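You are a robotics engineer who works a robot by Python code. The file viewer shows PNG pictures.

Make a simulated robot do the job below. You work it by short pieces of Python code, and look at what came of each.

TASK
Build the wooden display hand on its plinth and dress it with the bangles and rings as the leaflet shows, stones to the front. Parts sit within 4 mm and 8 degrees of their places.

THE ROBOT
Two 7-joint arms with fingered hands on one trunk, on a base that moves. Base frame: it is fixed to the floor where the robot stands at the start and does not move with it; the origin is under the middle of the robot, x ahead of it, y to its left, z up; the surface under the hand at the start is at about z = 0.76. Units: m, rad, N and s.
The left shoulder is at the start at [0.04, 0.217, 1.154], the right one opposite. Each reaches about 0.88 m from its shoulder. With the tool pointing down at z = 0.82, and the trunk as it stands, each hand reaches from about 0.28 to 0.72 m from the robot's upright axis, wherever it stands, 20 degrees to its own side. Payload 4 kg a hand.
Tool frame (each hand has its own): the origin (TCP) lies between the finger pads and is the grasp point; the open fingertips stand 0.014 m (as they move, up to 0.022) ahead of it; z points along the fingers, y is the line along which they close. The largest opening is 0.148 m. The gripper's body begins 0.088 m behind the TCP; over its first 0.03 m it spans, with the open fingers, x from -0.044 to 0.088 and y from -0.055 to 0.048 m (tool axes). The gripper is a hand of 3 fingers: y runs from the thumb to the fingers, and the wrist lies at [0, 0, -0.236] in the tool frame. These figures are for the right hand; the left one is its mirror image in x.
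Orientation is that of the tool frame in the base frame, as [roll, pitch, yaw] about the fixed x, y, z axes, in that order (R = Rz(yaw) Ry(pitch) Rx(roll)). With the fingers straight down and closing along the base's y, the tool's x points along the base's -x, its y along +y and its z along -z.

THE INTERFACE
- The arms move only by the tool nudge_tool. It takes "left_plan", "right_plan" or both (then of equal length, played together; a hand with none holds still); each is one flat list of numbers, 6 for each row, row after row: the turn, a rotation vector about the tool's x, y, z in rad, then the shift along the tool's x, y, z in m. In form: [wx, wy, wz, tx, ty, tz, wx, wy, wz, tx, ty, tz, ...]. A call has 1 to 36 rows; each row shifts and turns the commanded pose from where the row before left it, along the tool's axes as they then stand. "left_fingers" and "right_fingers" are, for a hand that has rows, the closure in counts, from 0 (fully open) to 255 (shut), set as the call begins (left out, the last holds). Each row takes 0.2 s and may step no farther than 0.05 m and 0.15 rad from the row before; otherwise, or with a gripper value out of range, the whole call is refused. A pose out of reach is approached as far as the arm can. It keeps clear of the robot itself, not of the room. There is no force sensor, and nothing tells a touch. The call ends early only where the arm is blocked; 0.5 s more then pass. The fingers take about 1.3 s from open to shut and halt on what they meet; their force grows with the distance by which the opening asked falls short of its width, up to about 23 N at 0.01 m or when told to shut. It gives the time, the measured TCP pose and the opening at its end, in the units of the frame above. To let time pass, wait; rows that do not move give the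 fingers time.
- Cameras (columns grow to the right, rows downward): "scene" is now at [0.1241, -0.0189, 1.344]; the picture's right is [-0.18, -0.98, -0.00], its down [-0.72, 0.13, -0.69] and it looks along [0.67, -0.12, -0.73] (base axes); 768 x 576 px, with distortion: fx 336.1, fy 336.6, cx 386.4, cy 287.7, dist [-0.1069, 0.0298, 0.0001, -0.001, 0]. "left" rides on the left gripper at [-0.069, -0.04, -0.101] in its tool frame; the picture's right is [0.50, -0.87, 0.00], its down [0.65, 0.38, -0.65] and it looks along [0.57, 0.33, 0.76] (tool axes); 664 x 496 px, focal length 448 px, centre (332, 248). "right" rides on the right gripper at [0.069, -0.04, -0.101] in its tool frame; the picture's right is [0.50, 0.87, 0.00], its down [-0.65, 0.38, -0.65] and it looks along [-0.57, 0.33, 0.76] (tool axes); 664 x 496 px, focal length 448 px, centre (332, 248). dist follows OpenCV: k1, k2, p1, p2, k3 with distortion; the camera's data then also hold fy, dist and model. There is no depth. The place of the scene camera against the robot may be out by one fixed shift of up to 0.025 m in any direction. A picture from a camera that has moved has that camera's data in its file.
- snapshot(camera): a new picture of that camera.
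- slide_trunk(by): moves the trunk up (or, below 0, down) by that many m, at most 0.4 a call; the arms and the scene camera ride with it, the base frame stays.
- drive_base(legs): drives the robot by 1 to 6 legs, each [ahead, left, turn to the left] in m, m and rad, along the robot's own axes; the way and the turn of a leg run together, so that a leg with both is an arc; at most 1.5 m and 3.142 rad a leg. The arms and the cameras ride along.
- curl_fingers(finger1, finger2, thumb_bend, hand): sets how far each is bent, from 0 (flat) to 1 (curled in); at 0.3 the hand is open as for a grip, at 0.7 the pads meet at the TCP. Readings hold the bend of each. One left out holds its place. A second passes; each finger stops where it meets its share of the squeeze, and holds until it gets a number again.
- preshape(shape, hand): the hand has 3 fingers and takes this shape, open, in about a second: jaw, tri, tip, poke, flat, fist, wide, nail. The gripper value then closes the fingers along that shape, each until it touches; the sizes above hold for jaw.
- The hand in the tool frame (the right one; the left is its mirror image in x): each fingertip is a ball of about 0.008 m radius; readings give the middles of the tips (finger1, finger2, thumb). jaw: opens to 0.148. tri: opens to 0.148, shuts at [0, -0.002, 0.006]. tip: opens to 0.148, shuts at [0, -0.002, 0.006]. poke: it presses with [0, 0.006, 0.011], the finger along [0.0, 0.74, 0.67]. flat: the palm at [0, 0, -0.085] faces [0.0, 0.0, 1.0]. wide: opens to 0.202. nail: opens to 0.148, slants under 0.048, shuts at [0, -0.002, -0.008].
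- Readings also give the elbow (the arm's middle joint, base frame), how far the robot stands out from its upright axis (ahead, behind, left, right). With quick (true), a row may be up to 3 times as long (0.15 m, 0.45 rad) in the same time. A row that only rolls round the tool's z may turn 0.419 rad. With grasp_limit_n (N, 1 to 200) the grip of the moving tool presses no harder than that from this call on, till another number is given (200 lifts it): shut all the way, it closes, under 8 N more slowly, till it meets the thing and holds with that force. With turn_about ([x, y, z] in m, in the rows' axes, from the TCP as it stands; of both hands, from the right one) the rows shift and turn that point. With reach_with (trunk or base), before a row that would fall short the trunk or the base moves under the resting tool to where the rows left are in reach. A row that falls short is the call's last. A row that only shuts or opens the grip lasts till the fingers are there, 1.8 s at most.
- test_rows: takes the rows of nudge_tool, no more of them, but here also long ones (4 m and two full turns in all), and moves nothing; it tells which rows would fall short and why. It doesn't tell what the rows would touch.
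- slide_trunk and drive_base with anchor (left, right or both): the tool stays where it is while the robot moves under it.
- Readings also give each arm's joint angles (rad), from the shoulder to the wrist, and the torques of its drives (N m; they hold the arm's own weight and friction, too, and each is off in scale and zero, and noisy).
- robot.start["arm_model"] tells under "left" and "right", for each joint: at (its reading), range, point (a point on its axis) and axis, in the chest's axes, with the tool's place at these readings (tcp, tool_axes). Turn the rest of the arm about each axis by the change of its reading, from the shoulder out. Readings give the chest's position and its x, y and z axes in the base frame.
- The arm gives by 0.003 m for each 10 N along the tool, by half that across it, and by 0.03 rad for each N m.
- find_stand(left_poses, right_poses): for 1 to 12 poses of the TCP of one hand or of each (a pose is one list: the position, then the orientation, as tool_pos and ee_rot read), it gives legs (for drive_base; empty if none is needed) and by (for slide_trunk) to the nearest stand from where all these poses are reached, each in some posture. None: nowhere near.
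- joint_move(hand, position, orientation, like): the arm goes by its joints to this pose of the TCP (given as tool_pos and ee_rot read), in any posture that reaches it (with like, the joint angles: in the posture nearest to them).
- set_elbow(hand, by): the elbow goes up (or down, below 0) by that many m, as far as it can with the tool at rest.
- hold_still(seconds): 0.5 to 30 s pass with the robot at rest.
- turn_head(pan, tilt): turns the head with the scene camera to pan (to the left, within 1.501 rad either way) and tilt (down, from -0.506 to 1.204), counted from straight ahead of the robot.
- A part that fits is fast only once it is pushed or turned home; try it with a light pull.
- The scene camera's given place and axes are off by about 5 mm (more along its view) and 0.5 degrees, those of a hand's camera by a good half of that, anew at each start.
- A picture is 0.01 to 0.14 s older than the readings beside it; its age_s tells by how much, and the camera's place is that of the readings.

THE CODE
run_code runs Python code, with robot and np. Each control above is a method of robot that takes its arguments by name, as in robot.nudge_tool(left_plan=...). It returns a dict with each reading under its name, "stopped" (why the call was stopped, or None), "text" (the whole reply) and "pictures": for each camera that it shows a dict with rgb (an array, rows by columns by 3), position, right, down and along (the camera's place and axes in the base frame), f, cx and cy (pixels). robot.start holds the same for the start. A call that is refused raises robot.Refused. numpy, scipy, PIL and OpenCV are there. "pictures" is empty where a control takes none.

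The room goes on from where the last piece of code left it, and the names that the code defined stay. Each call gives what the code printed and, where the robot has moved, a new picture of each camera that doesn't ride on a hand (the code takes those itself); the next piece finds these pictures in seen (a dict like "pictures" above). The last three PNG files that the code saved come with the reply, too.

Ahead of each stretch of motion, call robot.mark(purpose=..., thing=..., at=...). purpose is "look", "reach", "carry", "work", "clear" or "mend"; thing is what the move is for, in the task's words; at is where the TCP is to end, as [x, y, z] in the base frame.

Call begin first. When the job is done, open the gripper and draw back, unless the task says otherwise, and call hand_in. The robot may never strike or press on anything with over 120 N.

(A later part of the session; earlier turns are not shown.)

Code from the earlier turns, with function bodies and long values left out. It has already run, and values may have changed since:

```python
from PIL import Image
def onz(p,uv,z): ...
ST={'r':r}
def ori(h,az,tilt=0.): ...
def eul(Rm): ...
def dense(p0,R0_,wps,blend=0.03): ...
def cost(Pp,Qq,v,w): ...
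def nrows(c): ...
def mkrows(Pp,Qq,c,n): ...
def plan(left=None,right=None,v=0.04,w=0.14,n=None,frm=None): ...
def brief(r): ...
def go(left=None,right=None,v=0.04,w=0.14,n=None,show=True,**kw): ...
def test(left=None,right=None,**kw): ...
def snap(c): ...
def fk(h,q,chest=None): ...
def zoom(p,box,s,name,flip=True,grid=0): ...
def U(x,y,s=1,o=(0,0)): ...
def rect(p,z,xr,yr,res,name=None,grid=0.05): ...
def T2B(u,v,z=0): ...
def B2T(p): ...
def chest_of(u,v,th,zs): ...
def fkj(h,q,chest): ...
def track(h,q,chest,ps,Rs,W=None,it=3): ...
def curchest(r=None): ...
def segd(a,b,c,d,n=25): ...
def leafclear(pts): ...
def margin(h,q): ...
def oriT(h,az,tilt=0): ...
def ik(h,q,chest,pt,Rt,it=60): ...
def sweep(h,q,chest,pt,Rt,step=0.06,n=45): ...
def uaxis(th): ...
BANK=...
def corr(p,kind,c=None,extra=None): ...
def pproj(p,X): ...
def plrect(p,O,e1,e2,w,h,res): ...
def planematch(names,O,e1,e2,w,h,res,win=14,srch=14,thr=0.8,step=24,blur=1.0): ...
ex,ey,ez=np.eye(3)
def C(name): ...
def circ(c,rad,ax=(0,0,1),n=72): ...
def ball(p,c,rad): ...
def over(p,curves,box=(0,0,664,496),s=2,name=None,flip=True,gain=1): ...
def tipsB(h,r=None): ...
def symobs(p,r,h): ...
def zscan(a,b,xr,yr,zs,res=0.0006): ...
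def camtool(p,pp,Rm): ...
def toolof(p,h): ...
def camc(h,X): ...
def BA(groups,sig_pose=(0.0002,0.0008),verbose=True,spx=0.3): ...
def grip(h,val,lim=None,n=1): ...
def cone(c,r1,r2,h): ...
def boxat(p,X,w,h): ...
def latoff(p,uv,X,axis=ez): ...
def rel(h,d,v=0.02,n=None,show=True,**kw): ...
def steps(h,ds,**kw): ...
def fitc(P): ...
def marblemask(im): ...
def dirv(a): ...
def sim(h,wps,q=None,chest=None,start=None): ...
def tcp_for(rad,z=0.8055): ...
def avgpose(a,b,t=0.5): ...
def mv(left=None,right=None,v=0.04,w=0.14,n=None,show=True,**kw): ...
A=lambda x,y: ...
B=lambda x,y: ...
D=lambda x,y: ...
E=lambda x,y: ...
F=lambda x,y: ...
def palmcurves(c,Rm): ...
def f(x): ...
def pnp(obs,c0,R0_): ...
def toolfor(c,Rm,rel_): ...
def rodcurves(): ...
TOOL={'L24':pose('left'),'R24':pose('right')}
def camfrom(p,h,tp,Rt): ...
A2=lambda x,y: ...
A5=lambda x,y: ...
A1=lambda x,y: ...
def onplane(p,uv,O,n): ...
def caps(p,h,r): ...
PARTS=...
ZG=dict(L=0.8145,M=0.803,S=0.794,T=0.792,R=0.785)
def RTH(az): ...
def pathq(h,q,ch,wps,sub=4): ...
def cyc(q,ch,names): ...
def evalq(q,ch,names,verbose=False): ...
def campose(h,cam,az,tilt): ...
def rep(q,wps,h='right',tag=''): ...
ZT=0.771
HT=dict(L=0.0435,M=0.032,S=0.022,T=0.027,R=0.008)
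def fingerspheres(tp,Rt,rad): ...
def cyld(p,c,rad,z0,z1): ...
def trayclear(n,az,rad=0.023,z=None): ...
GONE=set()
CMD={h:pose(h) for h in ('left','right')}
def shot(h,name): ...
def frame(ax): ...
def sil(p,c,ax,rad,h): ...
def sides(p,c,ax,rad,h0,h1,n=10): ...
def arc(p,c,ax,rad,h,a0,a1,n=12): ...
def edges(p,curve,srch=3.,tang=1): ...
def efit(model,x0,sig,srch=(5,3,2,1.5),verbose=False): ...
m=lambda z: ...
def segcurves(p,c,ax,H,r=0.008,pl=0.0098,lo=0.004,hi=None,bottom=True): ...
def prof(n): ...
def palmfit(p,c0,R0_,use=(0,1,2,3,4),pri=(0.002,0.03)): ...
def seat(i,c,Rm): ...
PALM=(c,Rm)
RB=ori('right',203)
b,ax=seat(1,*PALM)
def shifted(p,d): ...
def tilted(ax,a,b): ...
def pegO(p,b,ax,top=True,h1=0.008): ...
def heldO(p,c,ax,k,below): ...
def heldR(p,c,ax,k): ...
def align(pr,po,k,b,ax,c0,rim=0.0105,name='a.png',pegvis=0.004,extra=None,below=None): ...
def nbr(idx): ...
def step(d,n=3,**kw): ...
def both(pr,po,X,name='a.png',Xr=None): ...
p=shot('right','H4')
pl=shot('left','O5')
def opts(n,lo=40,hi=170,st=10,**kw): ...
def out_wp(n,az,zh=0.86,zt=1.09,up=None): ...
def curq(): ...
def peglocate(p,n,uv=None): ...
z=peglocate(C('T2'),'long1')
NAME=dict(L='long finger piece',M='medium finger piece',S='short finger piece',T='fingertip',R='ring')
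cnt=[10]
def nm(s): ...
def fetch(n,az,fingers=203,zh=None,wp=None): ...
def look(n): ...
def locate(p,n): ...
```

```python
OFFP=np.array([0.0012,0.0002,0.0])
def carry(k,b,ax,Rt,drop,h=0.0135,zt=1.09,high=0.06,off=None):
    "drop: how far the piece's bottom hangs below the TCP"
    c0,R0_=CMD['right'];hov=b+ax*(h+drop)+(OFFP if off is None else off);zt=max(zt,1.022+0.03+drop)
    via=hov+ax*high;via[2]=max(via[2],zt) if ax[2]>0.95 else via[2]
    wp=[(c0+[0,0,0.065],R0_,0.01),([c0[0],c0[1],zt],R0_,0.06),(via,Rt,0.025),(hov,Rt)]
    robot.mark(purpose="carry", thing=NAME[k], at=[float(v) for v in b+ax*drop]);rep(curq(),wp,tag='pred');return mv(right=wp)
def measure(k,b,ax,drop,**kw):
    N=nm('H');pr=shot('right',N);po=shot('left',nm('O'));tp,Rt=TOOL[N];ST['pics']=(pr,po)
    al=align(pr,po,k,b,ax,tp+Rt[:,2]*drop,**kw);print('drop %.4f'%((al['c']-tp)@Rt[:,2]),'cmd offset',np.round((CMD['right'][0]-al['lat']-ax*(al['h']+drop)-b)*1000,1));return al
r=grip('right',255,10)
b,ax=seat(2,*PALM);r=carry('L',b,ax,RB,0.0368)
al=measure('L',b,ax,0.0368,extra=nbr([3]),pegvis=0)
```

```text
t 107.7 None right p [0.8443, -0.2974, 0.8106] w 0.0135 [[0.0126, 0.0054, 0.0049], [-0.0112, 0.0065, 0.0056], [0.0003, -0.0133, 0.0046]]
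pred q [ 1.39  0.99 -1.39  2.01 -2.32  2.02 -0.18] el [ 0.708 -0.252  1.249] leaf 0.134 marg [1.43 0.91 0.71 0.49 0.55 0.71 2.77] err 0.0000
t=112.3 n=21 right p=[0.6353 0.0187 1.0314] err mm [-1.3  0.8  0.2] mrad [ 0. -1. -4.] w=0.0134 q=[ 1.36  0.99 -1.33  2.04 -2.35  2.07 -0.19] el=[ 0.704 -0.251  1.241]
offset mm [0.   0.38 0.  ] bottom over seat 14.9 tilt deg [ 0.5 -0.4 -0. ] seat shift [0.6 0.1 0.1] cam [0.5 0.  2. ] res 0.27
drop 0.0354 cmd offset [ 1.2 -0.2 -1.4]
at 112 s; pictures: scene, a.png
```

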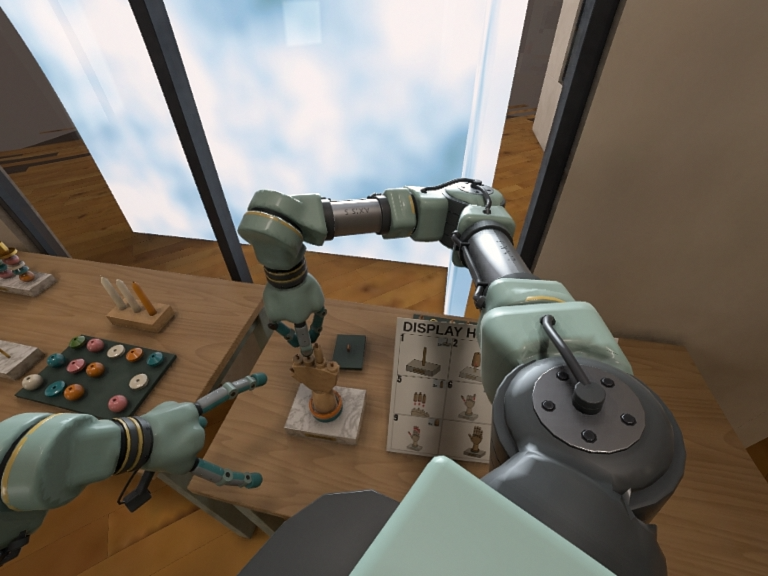

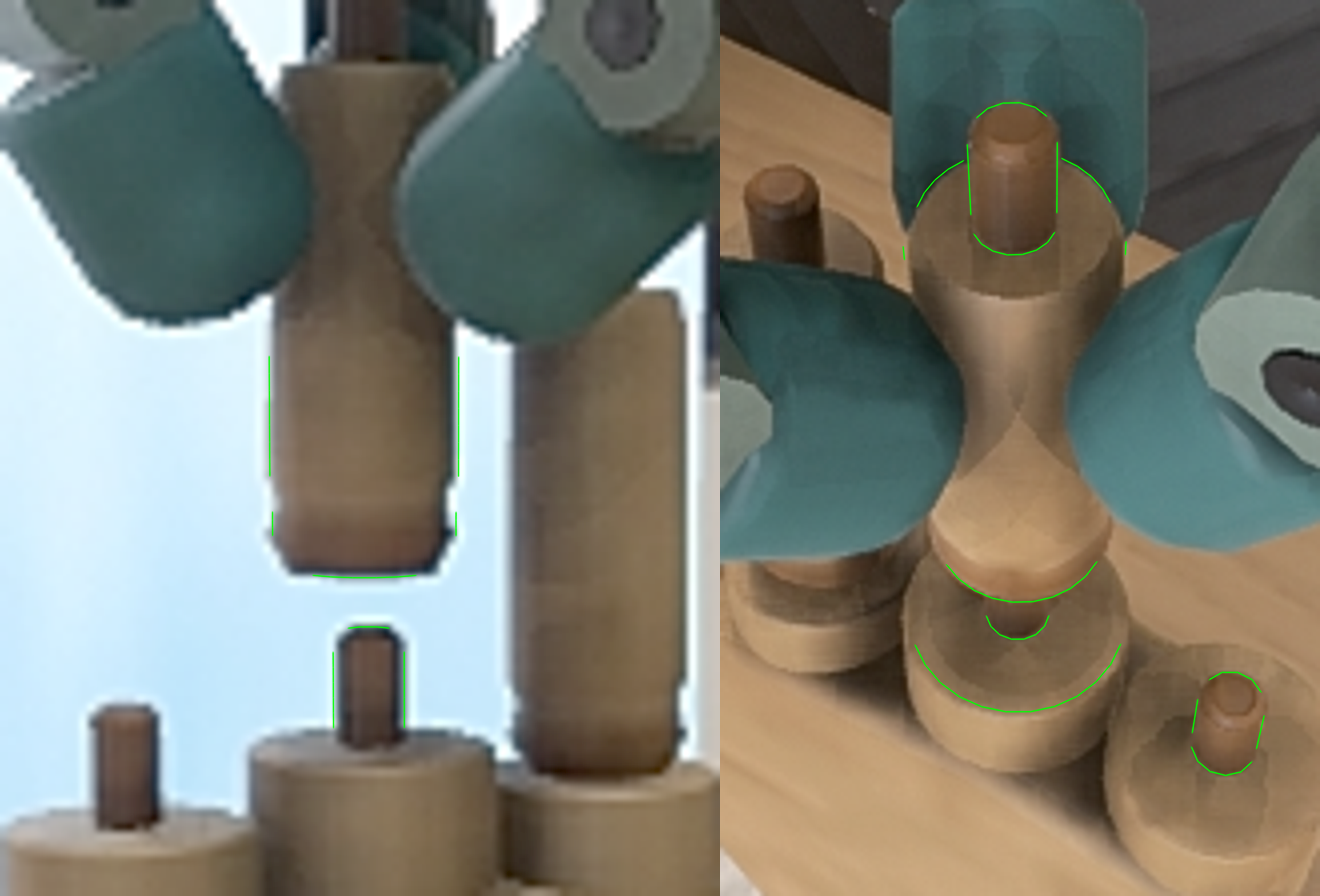

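```python
def insert(al,ax,press=0.0004,n=6):
    t0=np.array(ST['r']['right_joint torques']);c0=CMD['right'][0];pre=max(0.0015,min(0.004,al['h']-0.0112))
    r=mv(right=[(c0-al['lat']-ax*pre,None,0.0005),(c0-al['lat']-ax*(al['h']+press),None)],n=n);print('dtorque',np.round(np.array(r['right_joint torques'])-t0,1))
    pr=shot('right',nm('H'));po=shot('left',nm('O'));ST['pics']=(pr,po);both(pr,po,al['b']+ax*0.018);return r
r=insert(al,ax)
```

```text
t=113.7 n=6 right p=[0.635  0.0172 1.0185] err mm [-1.5 -0.5  2.6] mrad [ 2. -1. -4.] w=0.0135 q=[ 1.33  1.   -1.33  2.04 -2.36  2.04 -0.18] el=[ 0.706 -0.253  1.236]
dtorque [-1.3  0.1 -0.6  0.3 -0.   0.1 -0. ]
at 114 s; pictures: scene, a.png
```

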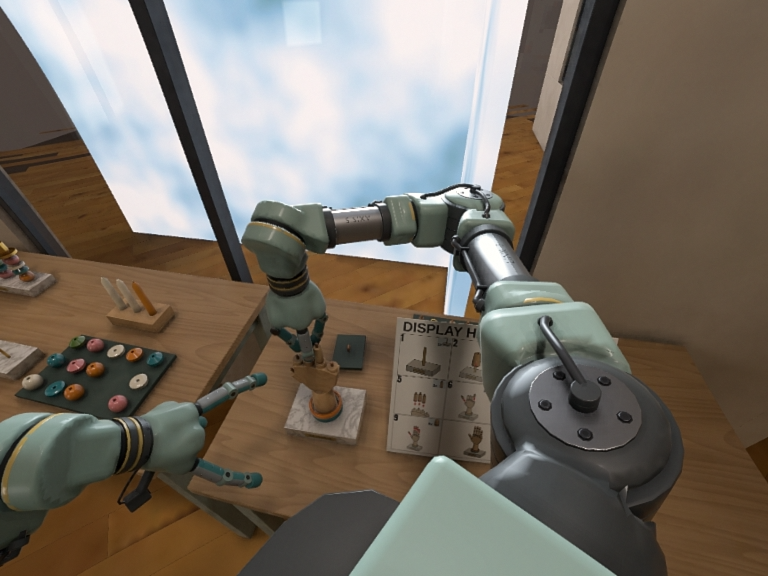

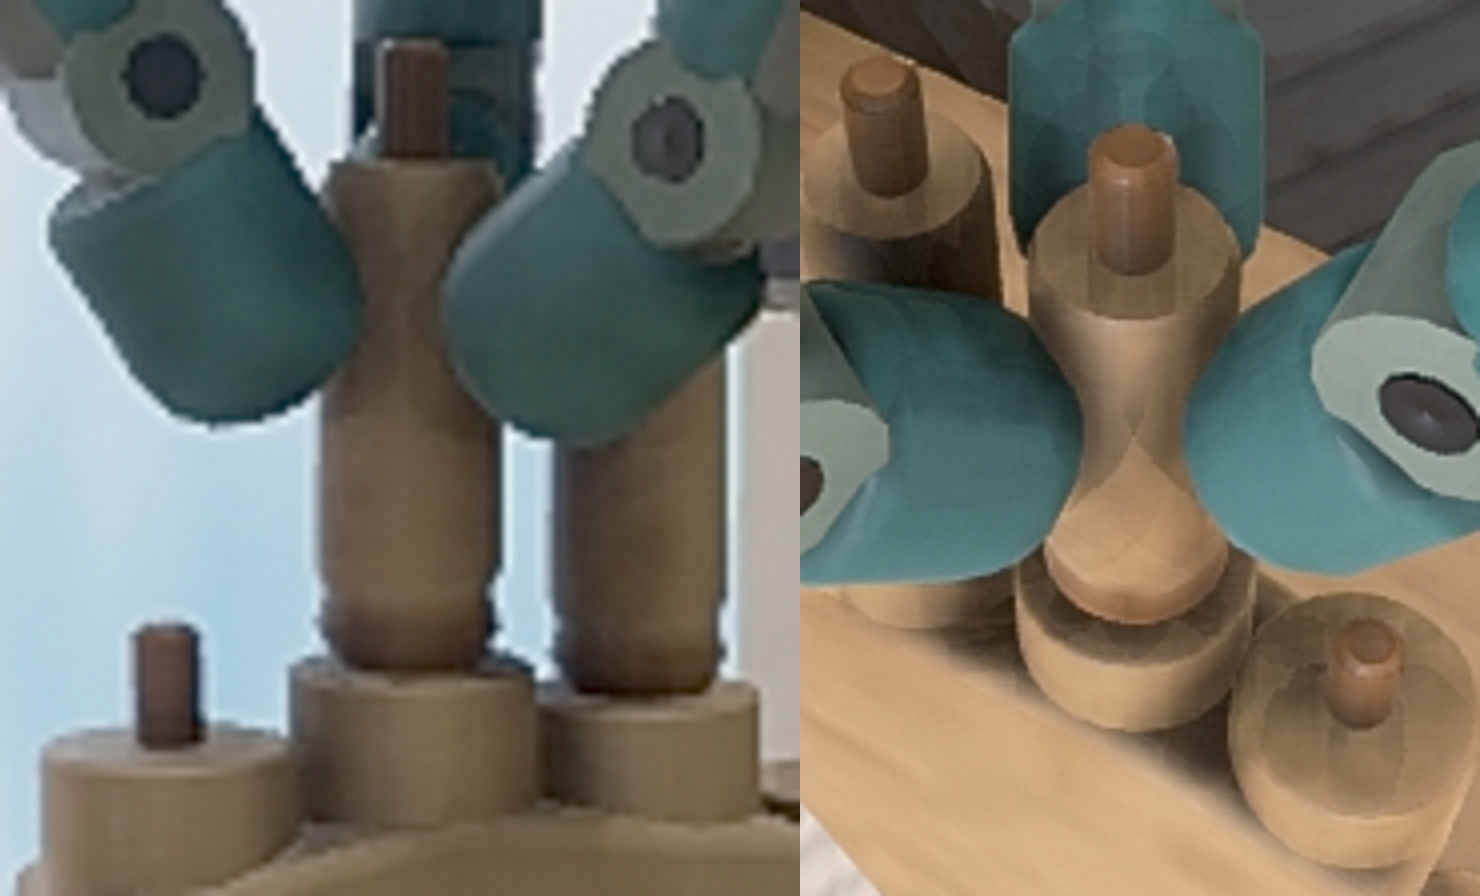

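```python
def release(k,val=203):
    c0,Rt=CMD['right'];robot.mark(purpose="clear", thing=NAME[k], at=[float(v) for v in c0-Rt[:,2]*0.045]);return grip('right',val)
r=release('L');GONE.add('long1')
pr=shot('right',nm('H'));po=shot('left',nm('O'));both(pr,po,b+ax*0.018)
opts('long3',80,140,5)
for az in (108,): q=rep(curq(),out_wp('long3',az,0.8125,up=0.045),tag=az)
```

```text
t 115.0 None right p [0.6361, 0.0177, 1.0148] w 0.0303 [[0.0187, 0.0117, 0.0059], [-0.0199, 0.0112, 0.0066], [-0.0004, -0.0229, 0.0056]]
long3 [(80, -3.5, 'med3'), (85, -3.3, 'med3'), (90, -2.2, 'med3'), (95, -0.1, 'med3'), (100, 1.5, 'med3'), (105, 3.4, 'med3'), (110, 4.4, 'med2'), (115, 2.2, 'med2'), (120, 0.3, 'med2'), (125, -1.3, 'med2'), (130, -3.4, 'med2'), (135, -4.7, 'med2')]
108 q [ 1.07  1.41 -2.01  0.96 -1.23  0.93  0.21] el [ 0.668 -0.414  1.23 ] leaf 0.151 marg [1.47 0.84 0.56 0.48 0.5  0.68 2.71] err 0.0000
at 115 s; pictures: scene, a.png
```

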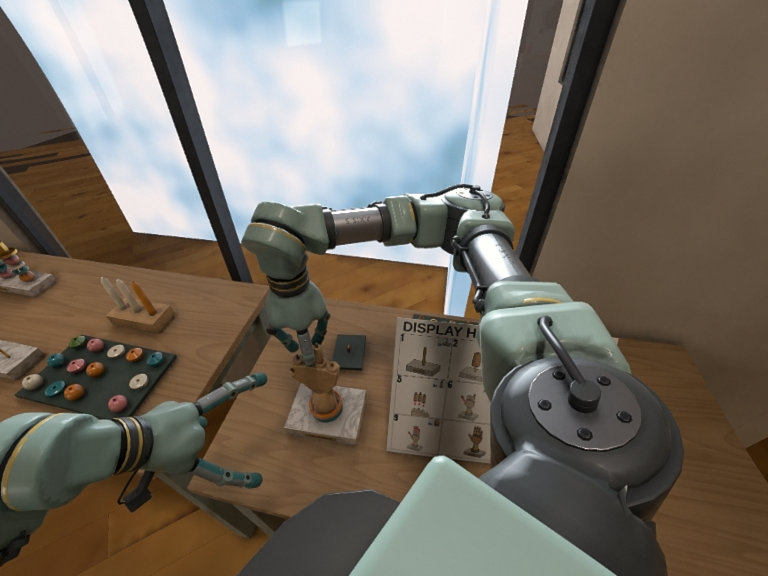

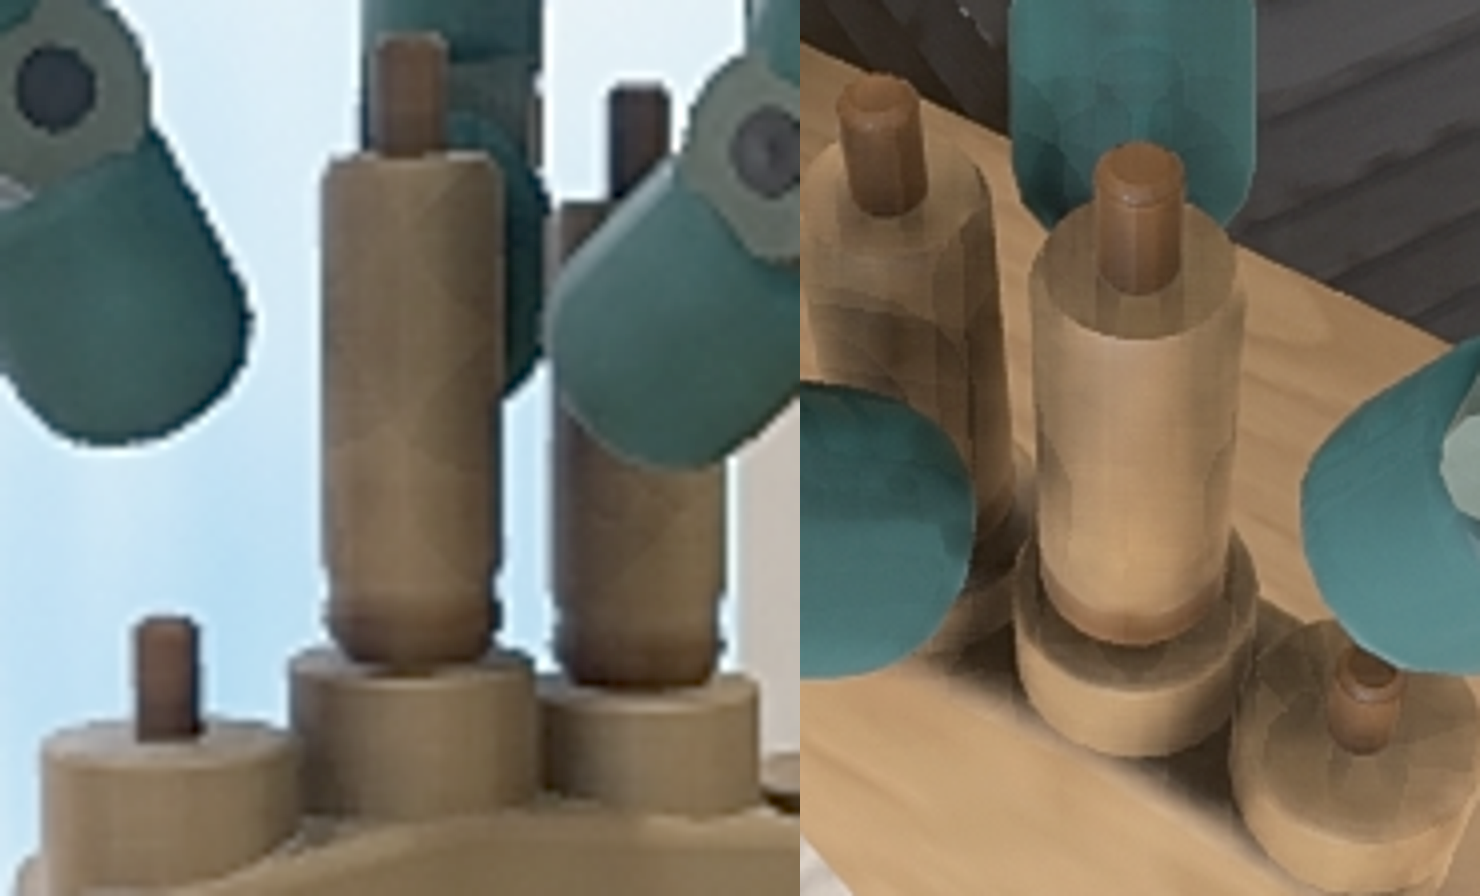

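```python
import inspect
opts('long3',80,140,7)
d,tp=fetch('long3',108,zh=0.85)
p=C(list(BANK)[-1]);zoom(p,(0,0,664,496),2,'f.png')
```

```text
long3 [(80, -3.5, 'med3'), (87, -3.0, 'med3'), (94, -0.5, 'med3'), (101, 1.8, 'med3'), (108, 4.7, 'med3'), (115, 2.2, 'med2'), (122, -0.3, 'med2'), (129, -3.0, 'med2'), (136, -4.9, 'med2')]
pred q [ 1.19  1.5  -1.98  1.07 -1.43  1.04  0.27] el [ 0.659 -0.436  1.251] leaf 0.172 marg [1.47 0.84 0.59 0.48 0.5  0.68 2.71] err 0.0000
t=120.1 n=23 right p=[ 0.8759 -0.3883  0.8483] err mm [-2.6 -1.  -1.7] mrad [-2. -0.  2.] w=0.0308 q=[ 1.08  1.52 -1.86  1.09 -1.46  1.03  0.3 ] el=[ 0.653 -0.438  1.258]
long3 [ 0.8795 -0.3894 -0.0002] res 0.30
T19 part minus grip mm [ 3.4 -1.1] tcp z 0.8475
at 120 s; pictures: scene, r.png, f.png
```

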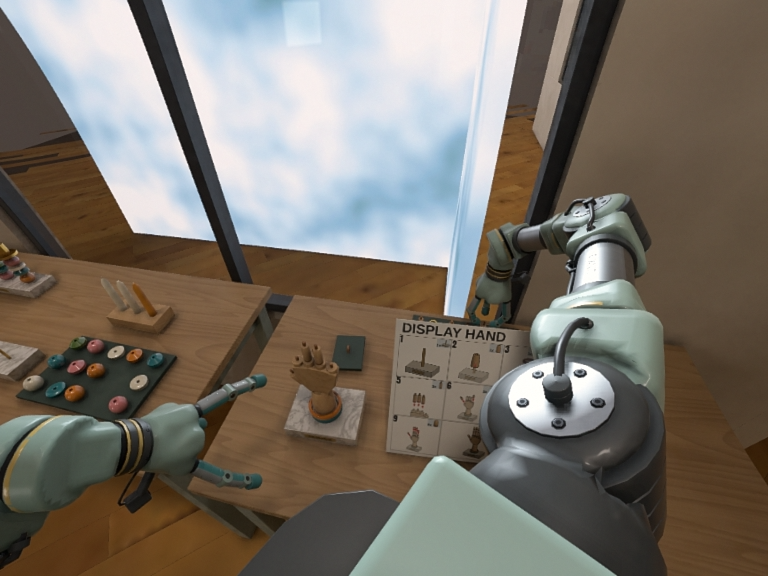

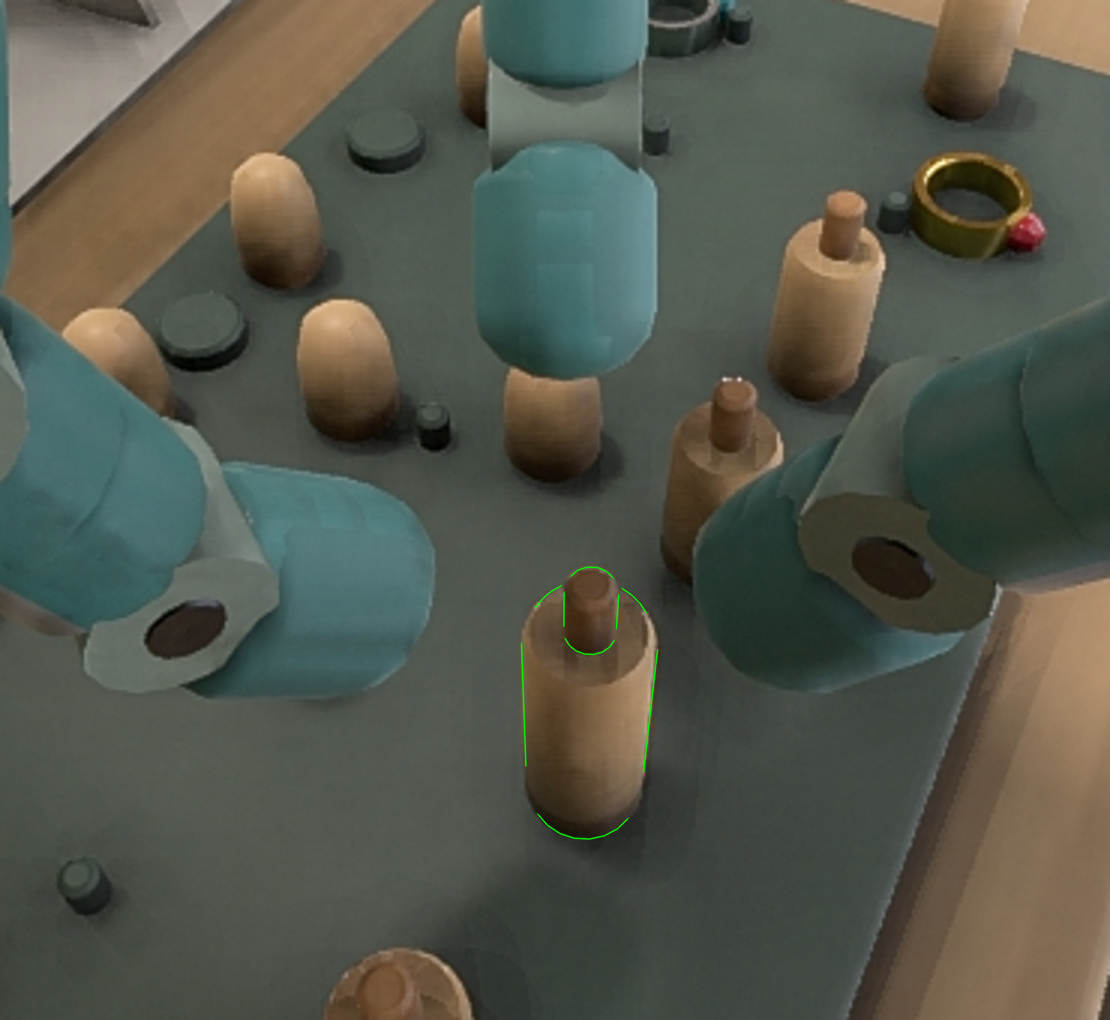

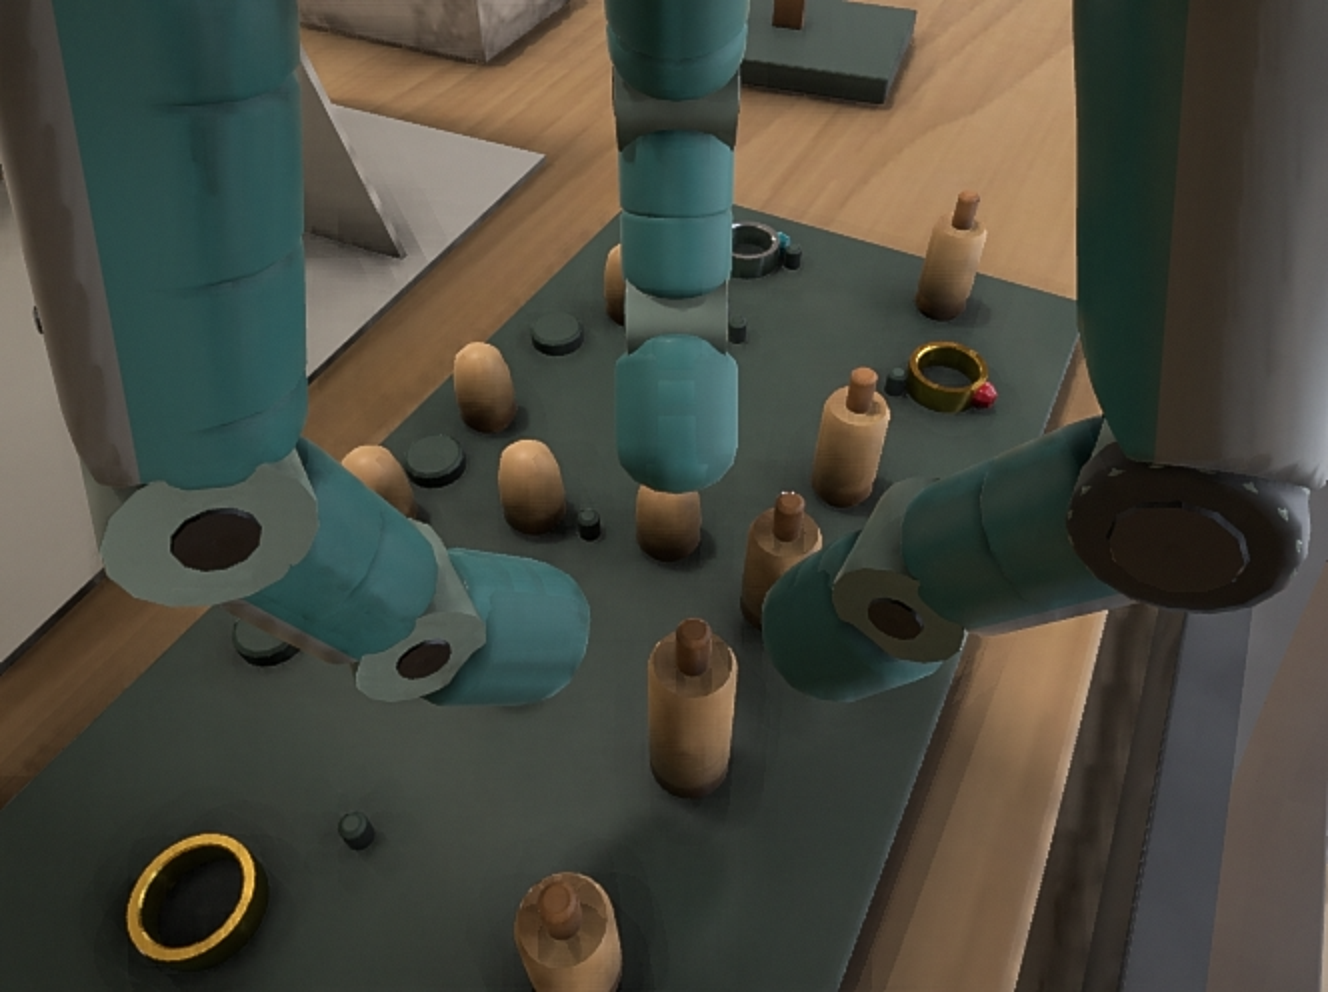

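```python
TP=dict(a=0.012,H=0.027)
def tipsil(p,c,ax,a=None,H=None,r=0.008,t0=0.05,n=14):
    a=a or TP['a'];H=H or TP['H']
    w=p['position']-c;hc=w@ax;v=w-ax*hc;D=np.linalg.norm(v);v=v/D;l=np.cross(ax,v)
    # silhouette of the ellipsoid cap: work in scaled space where it is a sphere
    s=r/a;cc=np.array([D,0,(hc-(H-a))*s]);L=np.linalg.norm(cc);u=cc/L
    e1=np.array([0,1.,0]);e2=np.cross(u,e1);e2*=np.sign(e2[2])
    t=np.linspace(t0,np.pi-t0,n);P=u*r*r/L+r*np.sqrt(1-r*r/L/L)*(np.cos(t)[:,None]*e1+np.sin(t)[:,None]*e2)
    return c+P[:,:1]*v+P[:,1:2]*l+(P[:,2:]/s+H-a)*ax
def tiptop(p,c,ax): return [tipsil(p,c,ax,t0=0.7,n=10)]
def tipcurves(p,c,ax,a=None,H=None,bottom=True):
    H_=H or TP['H'];a_=a or TP['a']
    return [tipsil(p,c,ax,a,H)]+sides(p,c,ax,0.0079,0.006,H_-a_-0.001,5)+([arc(p,c,ax,0.0075,0.001,-55,55,8)] if bottom else [])
def loctip(p,n,show=True):
    x,y,k=PARTS[n]
    m=lambda z:[(p,cv) for cv in tipcurves(p,np.array([z[0],z[1],ZT]),ez,bottom=False)]
    z,e=efit(m,[x,y],[0.003,0.003],srch=(8,4,2))
    m=lambda z:[(p,cv) for cv in tipcurves(p,np.array([z[0],z[1],ZT+z[2]]),ez)]
    z,e=efit(m,[z[0],z[1],0],[0.003,0.003,0.0004],srch=(1.5,1.5))
    if show: print(n,z,'res %.2f'%e)
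    return z,[cv for _,cv in m(z)]
p=C('T19');cvs=[]
for n in ['tipB','tipD']:
    x,y,k=PARTS[n]
    m=lambda z:[(p,cv) for cv in tipcurves(p,np.array([z[0],z[1],ZT]),ez,z[2],z[3])]
    z,e=efit(m,[x,y,0.012,0.027],[0.003,0.003,0.003,0.002],srch=(8,4,2,1.5));print(n,z,e);cvs+=[cv for _,cv in m(z)]
for n in ['med4','medA']:
    x,y,k=PARTS[n]
    m=lambda z:[(p,cv) for cv in segcurves(p,np.array([z[0],z[1],ZT]),ez,z[2],lo=0.008)]
    z,e=efit(m,[x,y,0.032],[0.003,0.003,0.002],srch=(8,4,2,1.5));print(n,z,e);cvs+=[cv for _,cv in m(z)]
over(p,[(c_,1) for c_ in cvs],(200,80,520,300),4,'r.png',gain=1.2)
zoom(p,(40,380,340,496),4,'f.png')
print(onz(p,U(356,822,2),ZT+0.006),onz(p,U(589,516,2),ZT+0.006),onz(p,U(897,374,2),ZT+0.006),onz(p,U(793,250,2),ZT+0.006),onz(p,U(738,323,2),ZT+0.006))
print('bosses',onz(p,U(557,326,2),ZT+0.004),onz(p,U(435,454,2),ZT+0.004),onz(p,U(265,634,2),ZT+0.004))
```

```text
tipB [ 0.7951 -0.3073  0.0144  0.0255] 0.23970483881747093
tipD [ 0.8222 -0.3367  0.0149  0.0257] 0.23790492681212455
med4 [ 0.8948 -0.3036  0.0299] 0.16459206109475855
medA [ 0.9102 -0.2187  0.0302] 0.20319159212018523
[ 0.8224 -0.4227  0.777 ] [ 0.8374 -0.3375  0.777 ] [ 0.9022 -0.2612  0.777 ] [ 0.8603 -0.2101  0.777 ] [ 0.8529 -0.2527  0.777 ]
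bosses [ 0.8    -0.2686  0.775 ] [ 0.7897 -0.3286  0.775 ] [ 0.7794 -0.3909  0.775 ]
at 120 s; pictures: r.png, f.png
```

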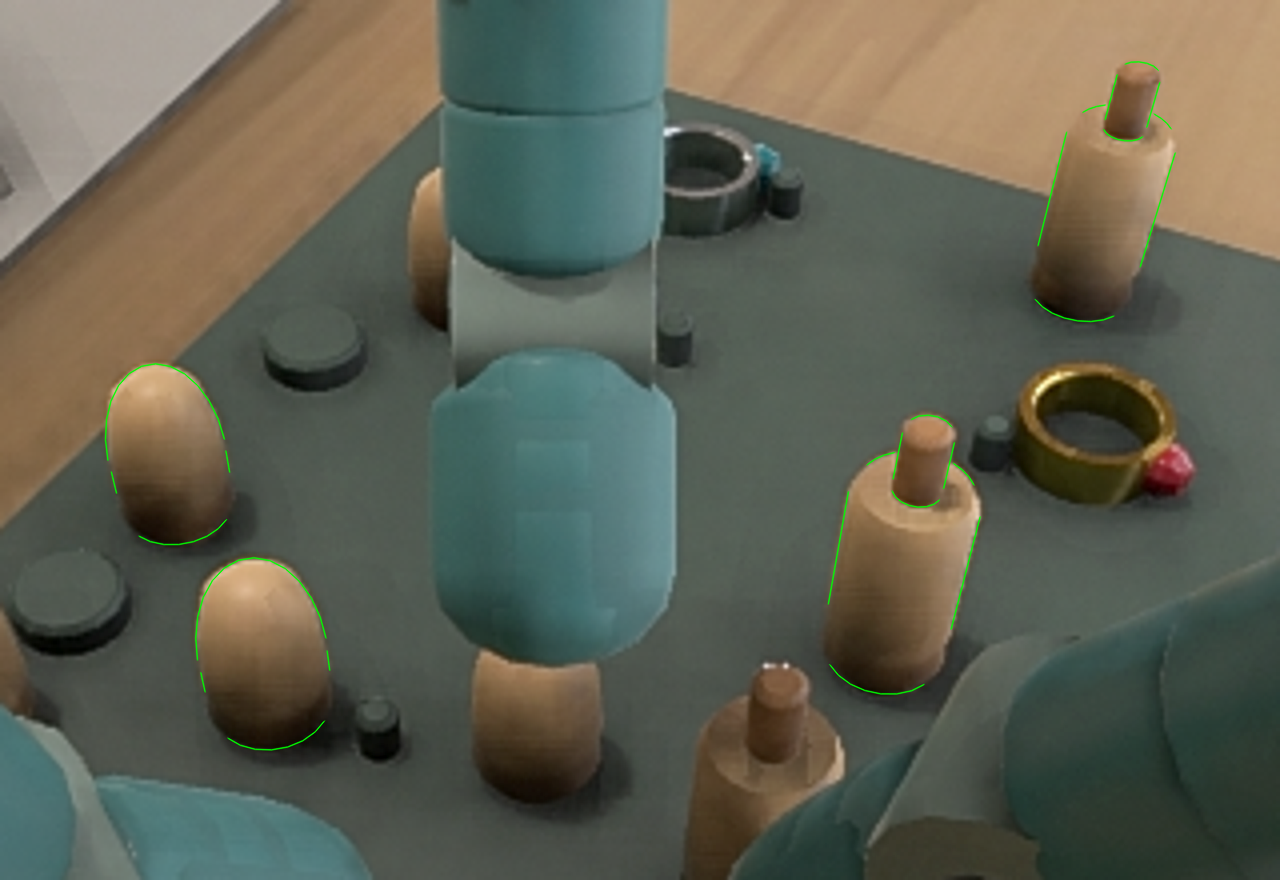

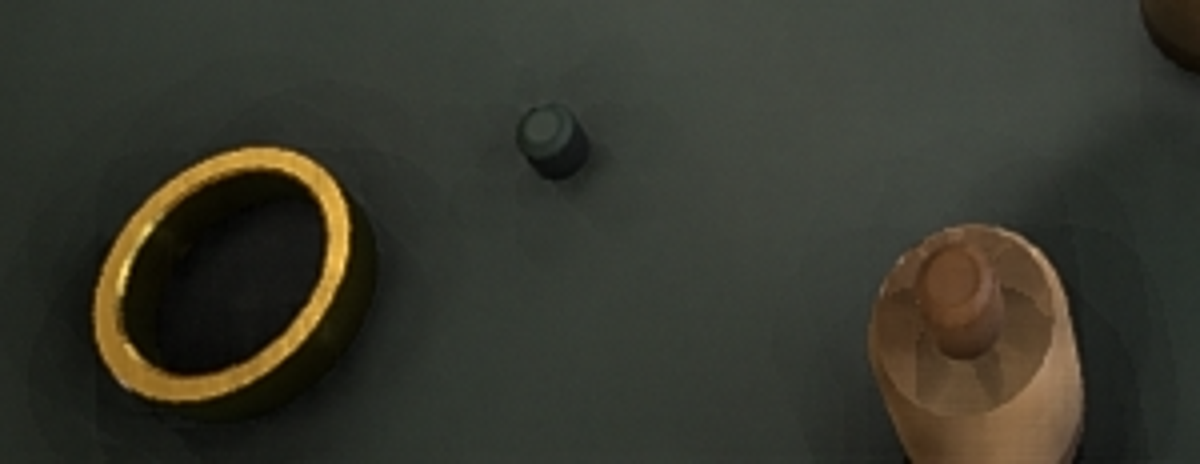

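```python
HT['M']=0.030;HT['T']=0.0256;TP.update(a=0.0146,H=0.0256)
RG=dict(ro=0.0108,ri=0.0088,H=0.008)
def ringcurves(p,c,ax,ro=None,ri=None,H=None,skip=None):
    ro=ro or RG['ro'];ri=ri or RG['ri'];H=H or RG['H']
    return [arc(p,c,ax,ro,H,-180,180,36),arc(p,c,ax,ri,H,-180,180,36),arc(p,c,ax,ro,0.0003,-70,70,12)]
def locring(p,n,show=True):
    x,y,k=PARTS[n]
    m=lambda z:[(p,cv) for cv in ringcurves(p,np.array([z[0],z[1],ZT+z[2]]),ez)]
    z,e=efit(m,[x,y,0],[0.003,0.003,0.0004],srch=(8,4,2,1.5))
    if show: print(n,z,'res %.2f'%e)
    return z,[cv for _,cv in m(z)]
cvs=[]
for n,uv in [('gold',(191,897)),('red',(947,366))]:
    X=onz(p,U(*uv,2),ZT+0.008);print(X)
    m=lambda z:[(p,cv) for cv in ringcurves(p,np.array([z[0],z[1],ZT]),ez,*z[2:5])]
    z,e=efit(m,[X[0],X[1],0.0108,0.0088,0.008],[0.002,0.002,0.001,0.001,0.002],srch=(3,2,1.5,1.5));print(n,np.round(z*1000,2),e);cvs+=[cv for _,cv in m(z)]
X=onz(p,U(560,908,2),ZT+0.0398);print('med2',X)
X=onz(p,U(790,502,2),ZT+0.0398);print('med3',X)
i1=over(p,[(c_,1) for c_ in cvs],(50,400,150,496),8,gain=1.4);i2=over(p,[(c_,1) for c_ in cvs],(425,140,525,236),8,gain=1.4);Image.fromarray(np.hstack([i1,i2])).save('r.png')
```

```text
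[ 0.8021 -0.4444  0.779 ]
gold [ 802.01 -444.03   10.97    8.91    7.99] 0.18494014686044424
[ 0.9152 -0.2558  0.779 ]
red [ 914.92 -257.23    9.5     9.52    8.14] 0.2809438628304451
med2 [ 0.8726 -0.4331  0.8108]
med3 [ 0.887  -0.3469  0.8108]
at 120 s; pictures: r.png
```

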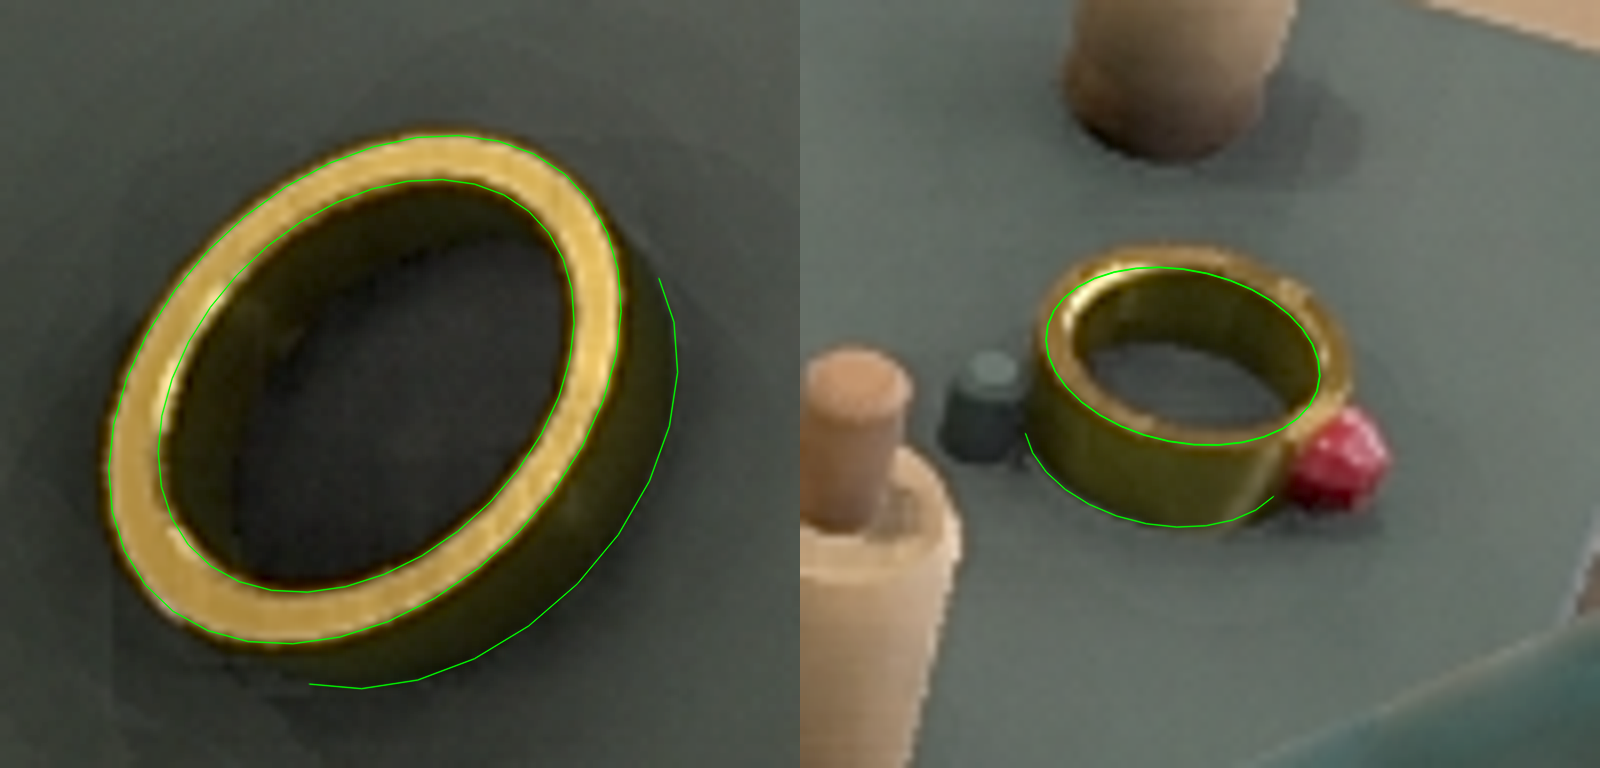

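```python
RG.update(ro=0.011,ri=0.0088)
PARTS.update(long3=(0.8795,-0.3894,'L'),tipB=(0.7951,-0.3073,'T'),tipD=(0.8222,-0.3367,'T'),med4=(0.8948,-0.3036,'M'),medA=(0.9102,-0.2187,'M'),gold=(0.802,-0.444,'R'),med2=(0.8722,-0.4325,'M'),med3=(0.887,-0.3465,'M'),red=(0.915,-0.2567,'R'))
ZG['M']=0.801
c0=CMD['right'][0]
r=mv(right=[(c0+[0.0028,-0.0011,-0.012],None,0.004),([c0[0]+0.0028,c0[1]-0.0011,0.8135],None)],n=4)
d,tp=look('long3')
```

```text
t=121.4 n=4 right p=[ 0.8783 -0.3897  0.8121] err mm [-3.  -1.3 -1.4] mrad [-2.  2.  2.] w=0.0308 q=[ 0.99  1.44 -1.86  0.99 -1.32  0.96  0.24] el=[ 0.662 -0.426  1.227]
long3 [ 0.8783 -0.3885 -0.0003] res 0.32
T20 part minus grip mm [0.2 1.2] tcp z 0.8116
at 121 s; pictures: scene, r.png
```

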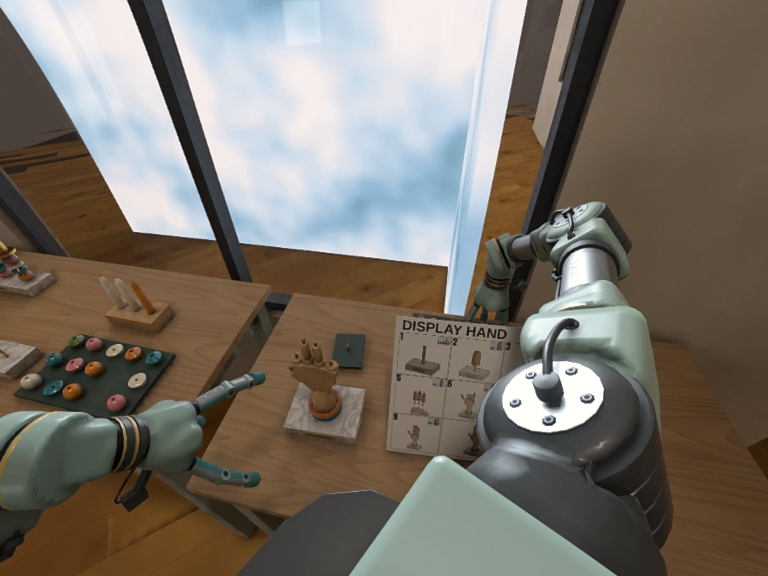

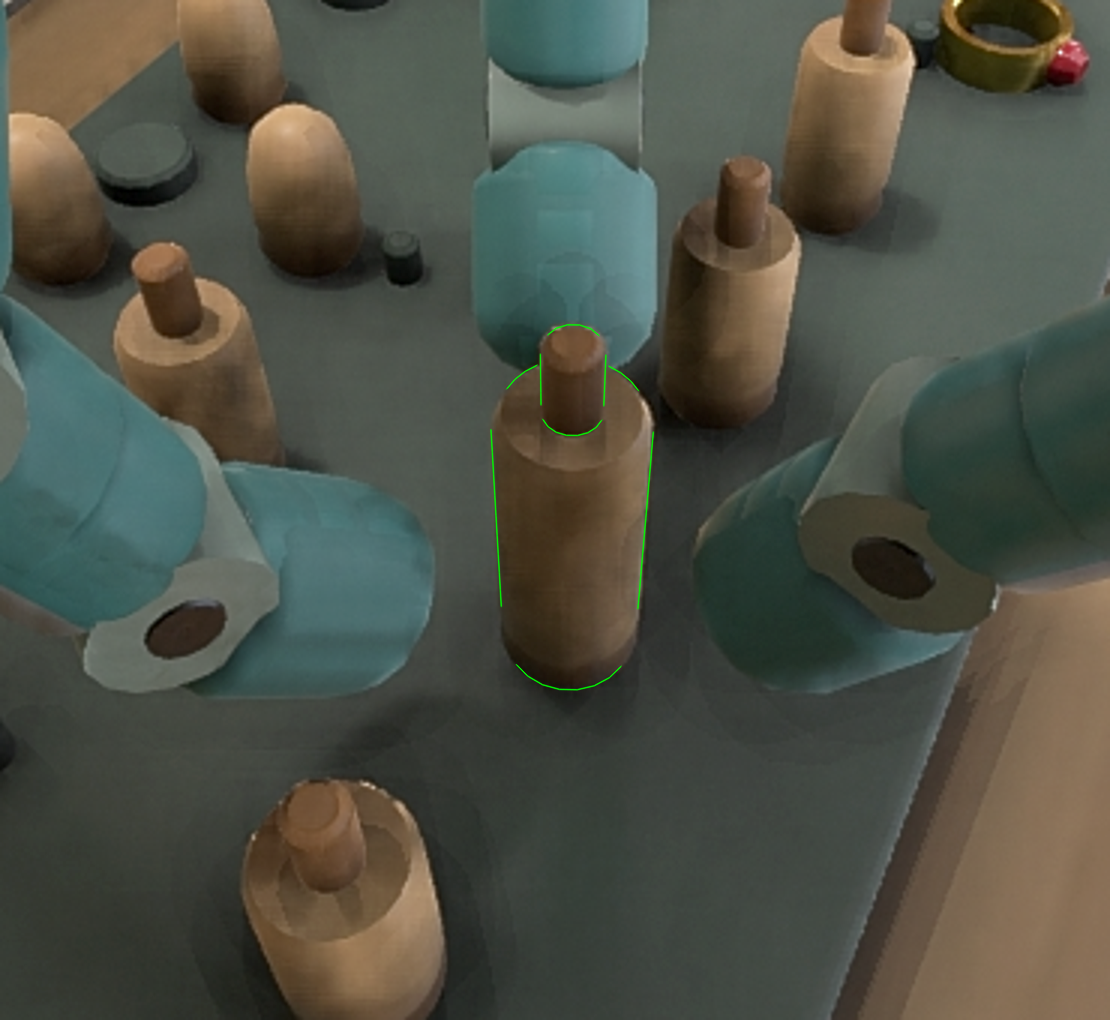

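```python
p=C('T20')
for n in ['med1','med2','med3']:
    print(n,PARTS[n]);peglocate(p,n)
r=grip('right',255,10);d,tp=look('long3')
```

```text
med1 (0.8298, -0.3791, 'M')
med1 [ 0.8281 -0.3795] 0.22
med2 (0.8722, -0.4325, 'M')
med2 [ 0.8706 -0.4316] 0.27
med3 (0.887, -0.3465, 'M')
med3 [ 0.8862 -0.3454] 0.15
t 122.7 None right p [0.8786, -0.3896, 0.8119] w 0.0122 [[0.0108, 0.0062, 0.006], [-0.0108, 0.0065, 0.005], [0.0, -0.0138, 0.0056]]
long3 [ 0.8786 -0.3873 -0.0007] res 0.29
T21 part minus grip mm [0.2 2.3] tcp z 0.8114
at 123 s; pictures: scene, r.png
```

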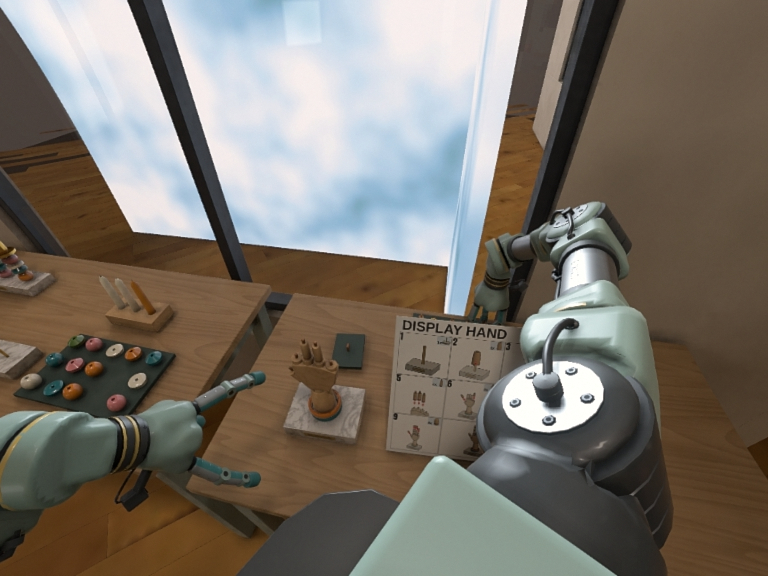

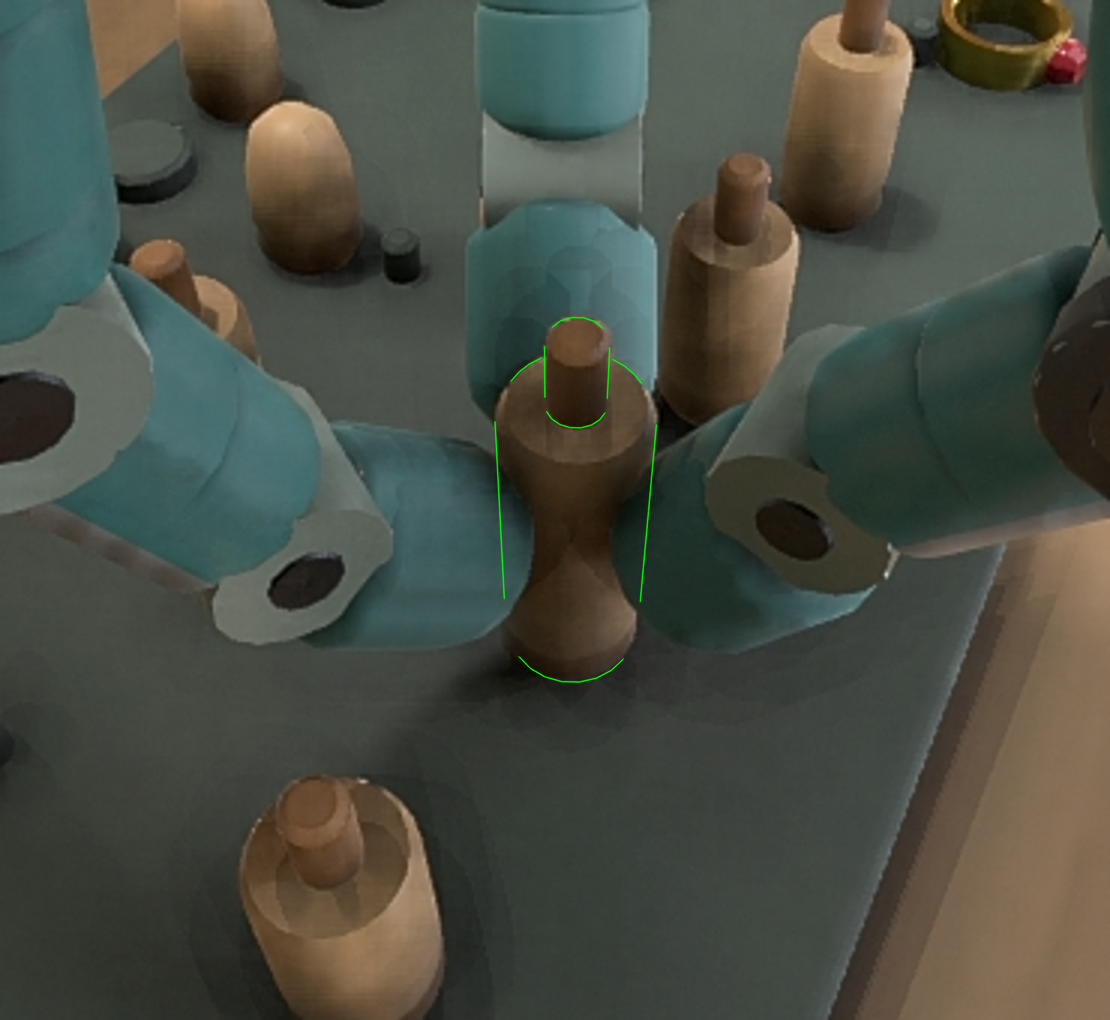

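```python
PARTS.update(med1=(0.8283,-0.3797,'M'),med2=(0.871,-0.432,'M'),med3=(0.8865,-0.3458,'M'))
GONE.add('long3');b,ax=seat(3,*PALM);print(b,ax)
r=carry('L',b,ax,RB,0.038)
al=measure('L',b,ax,0.038)
```

```text
[0.6378 0.04   0.9758] [ 0.0061 -0.0099  0.9999]
pred q [ 1.31  0.92 -1.26  1.94 -2.42  2.14 -0.28] el [ 0.704 -0.229  1.223] leaf 0.148 marg [1.51 0.85 0.7  0.52 0.44 0.59 2.68] err 0.0000
t=127.7 n=23 right p=[0.6382 0.0404 1.0279] err mm [-1.1  0.7  0.6] mrad [4. 6. 1.] w=0.0131 q=[ 1.32  0.93 -1.26  1.97 -2.4   2.13 -0.25] el=[ 0.705 -0.23   1.226]
offset mm [-0.93  0.87  0.01] bottom over seat 14.9 tilt deg [ 0.1  1.1 -0. ] seat shift [0.4 0.  0.2] cam [1.1 0.2 2.3] res 0.32
drop 0.0368 cmd offset [ 2.1 -0.7 -1.4]
at 128 s; pictures: scene, a.png
```

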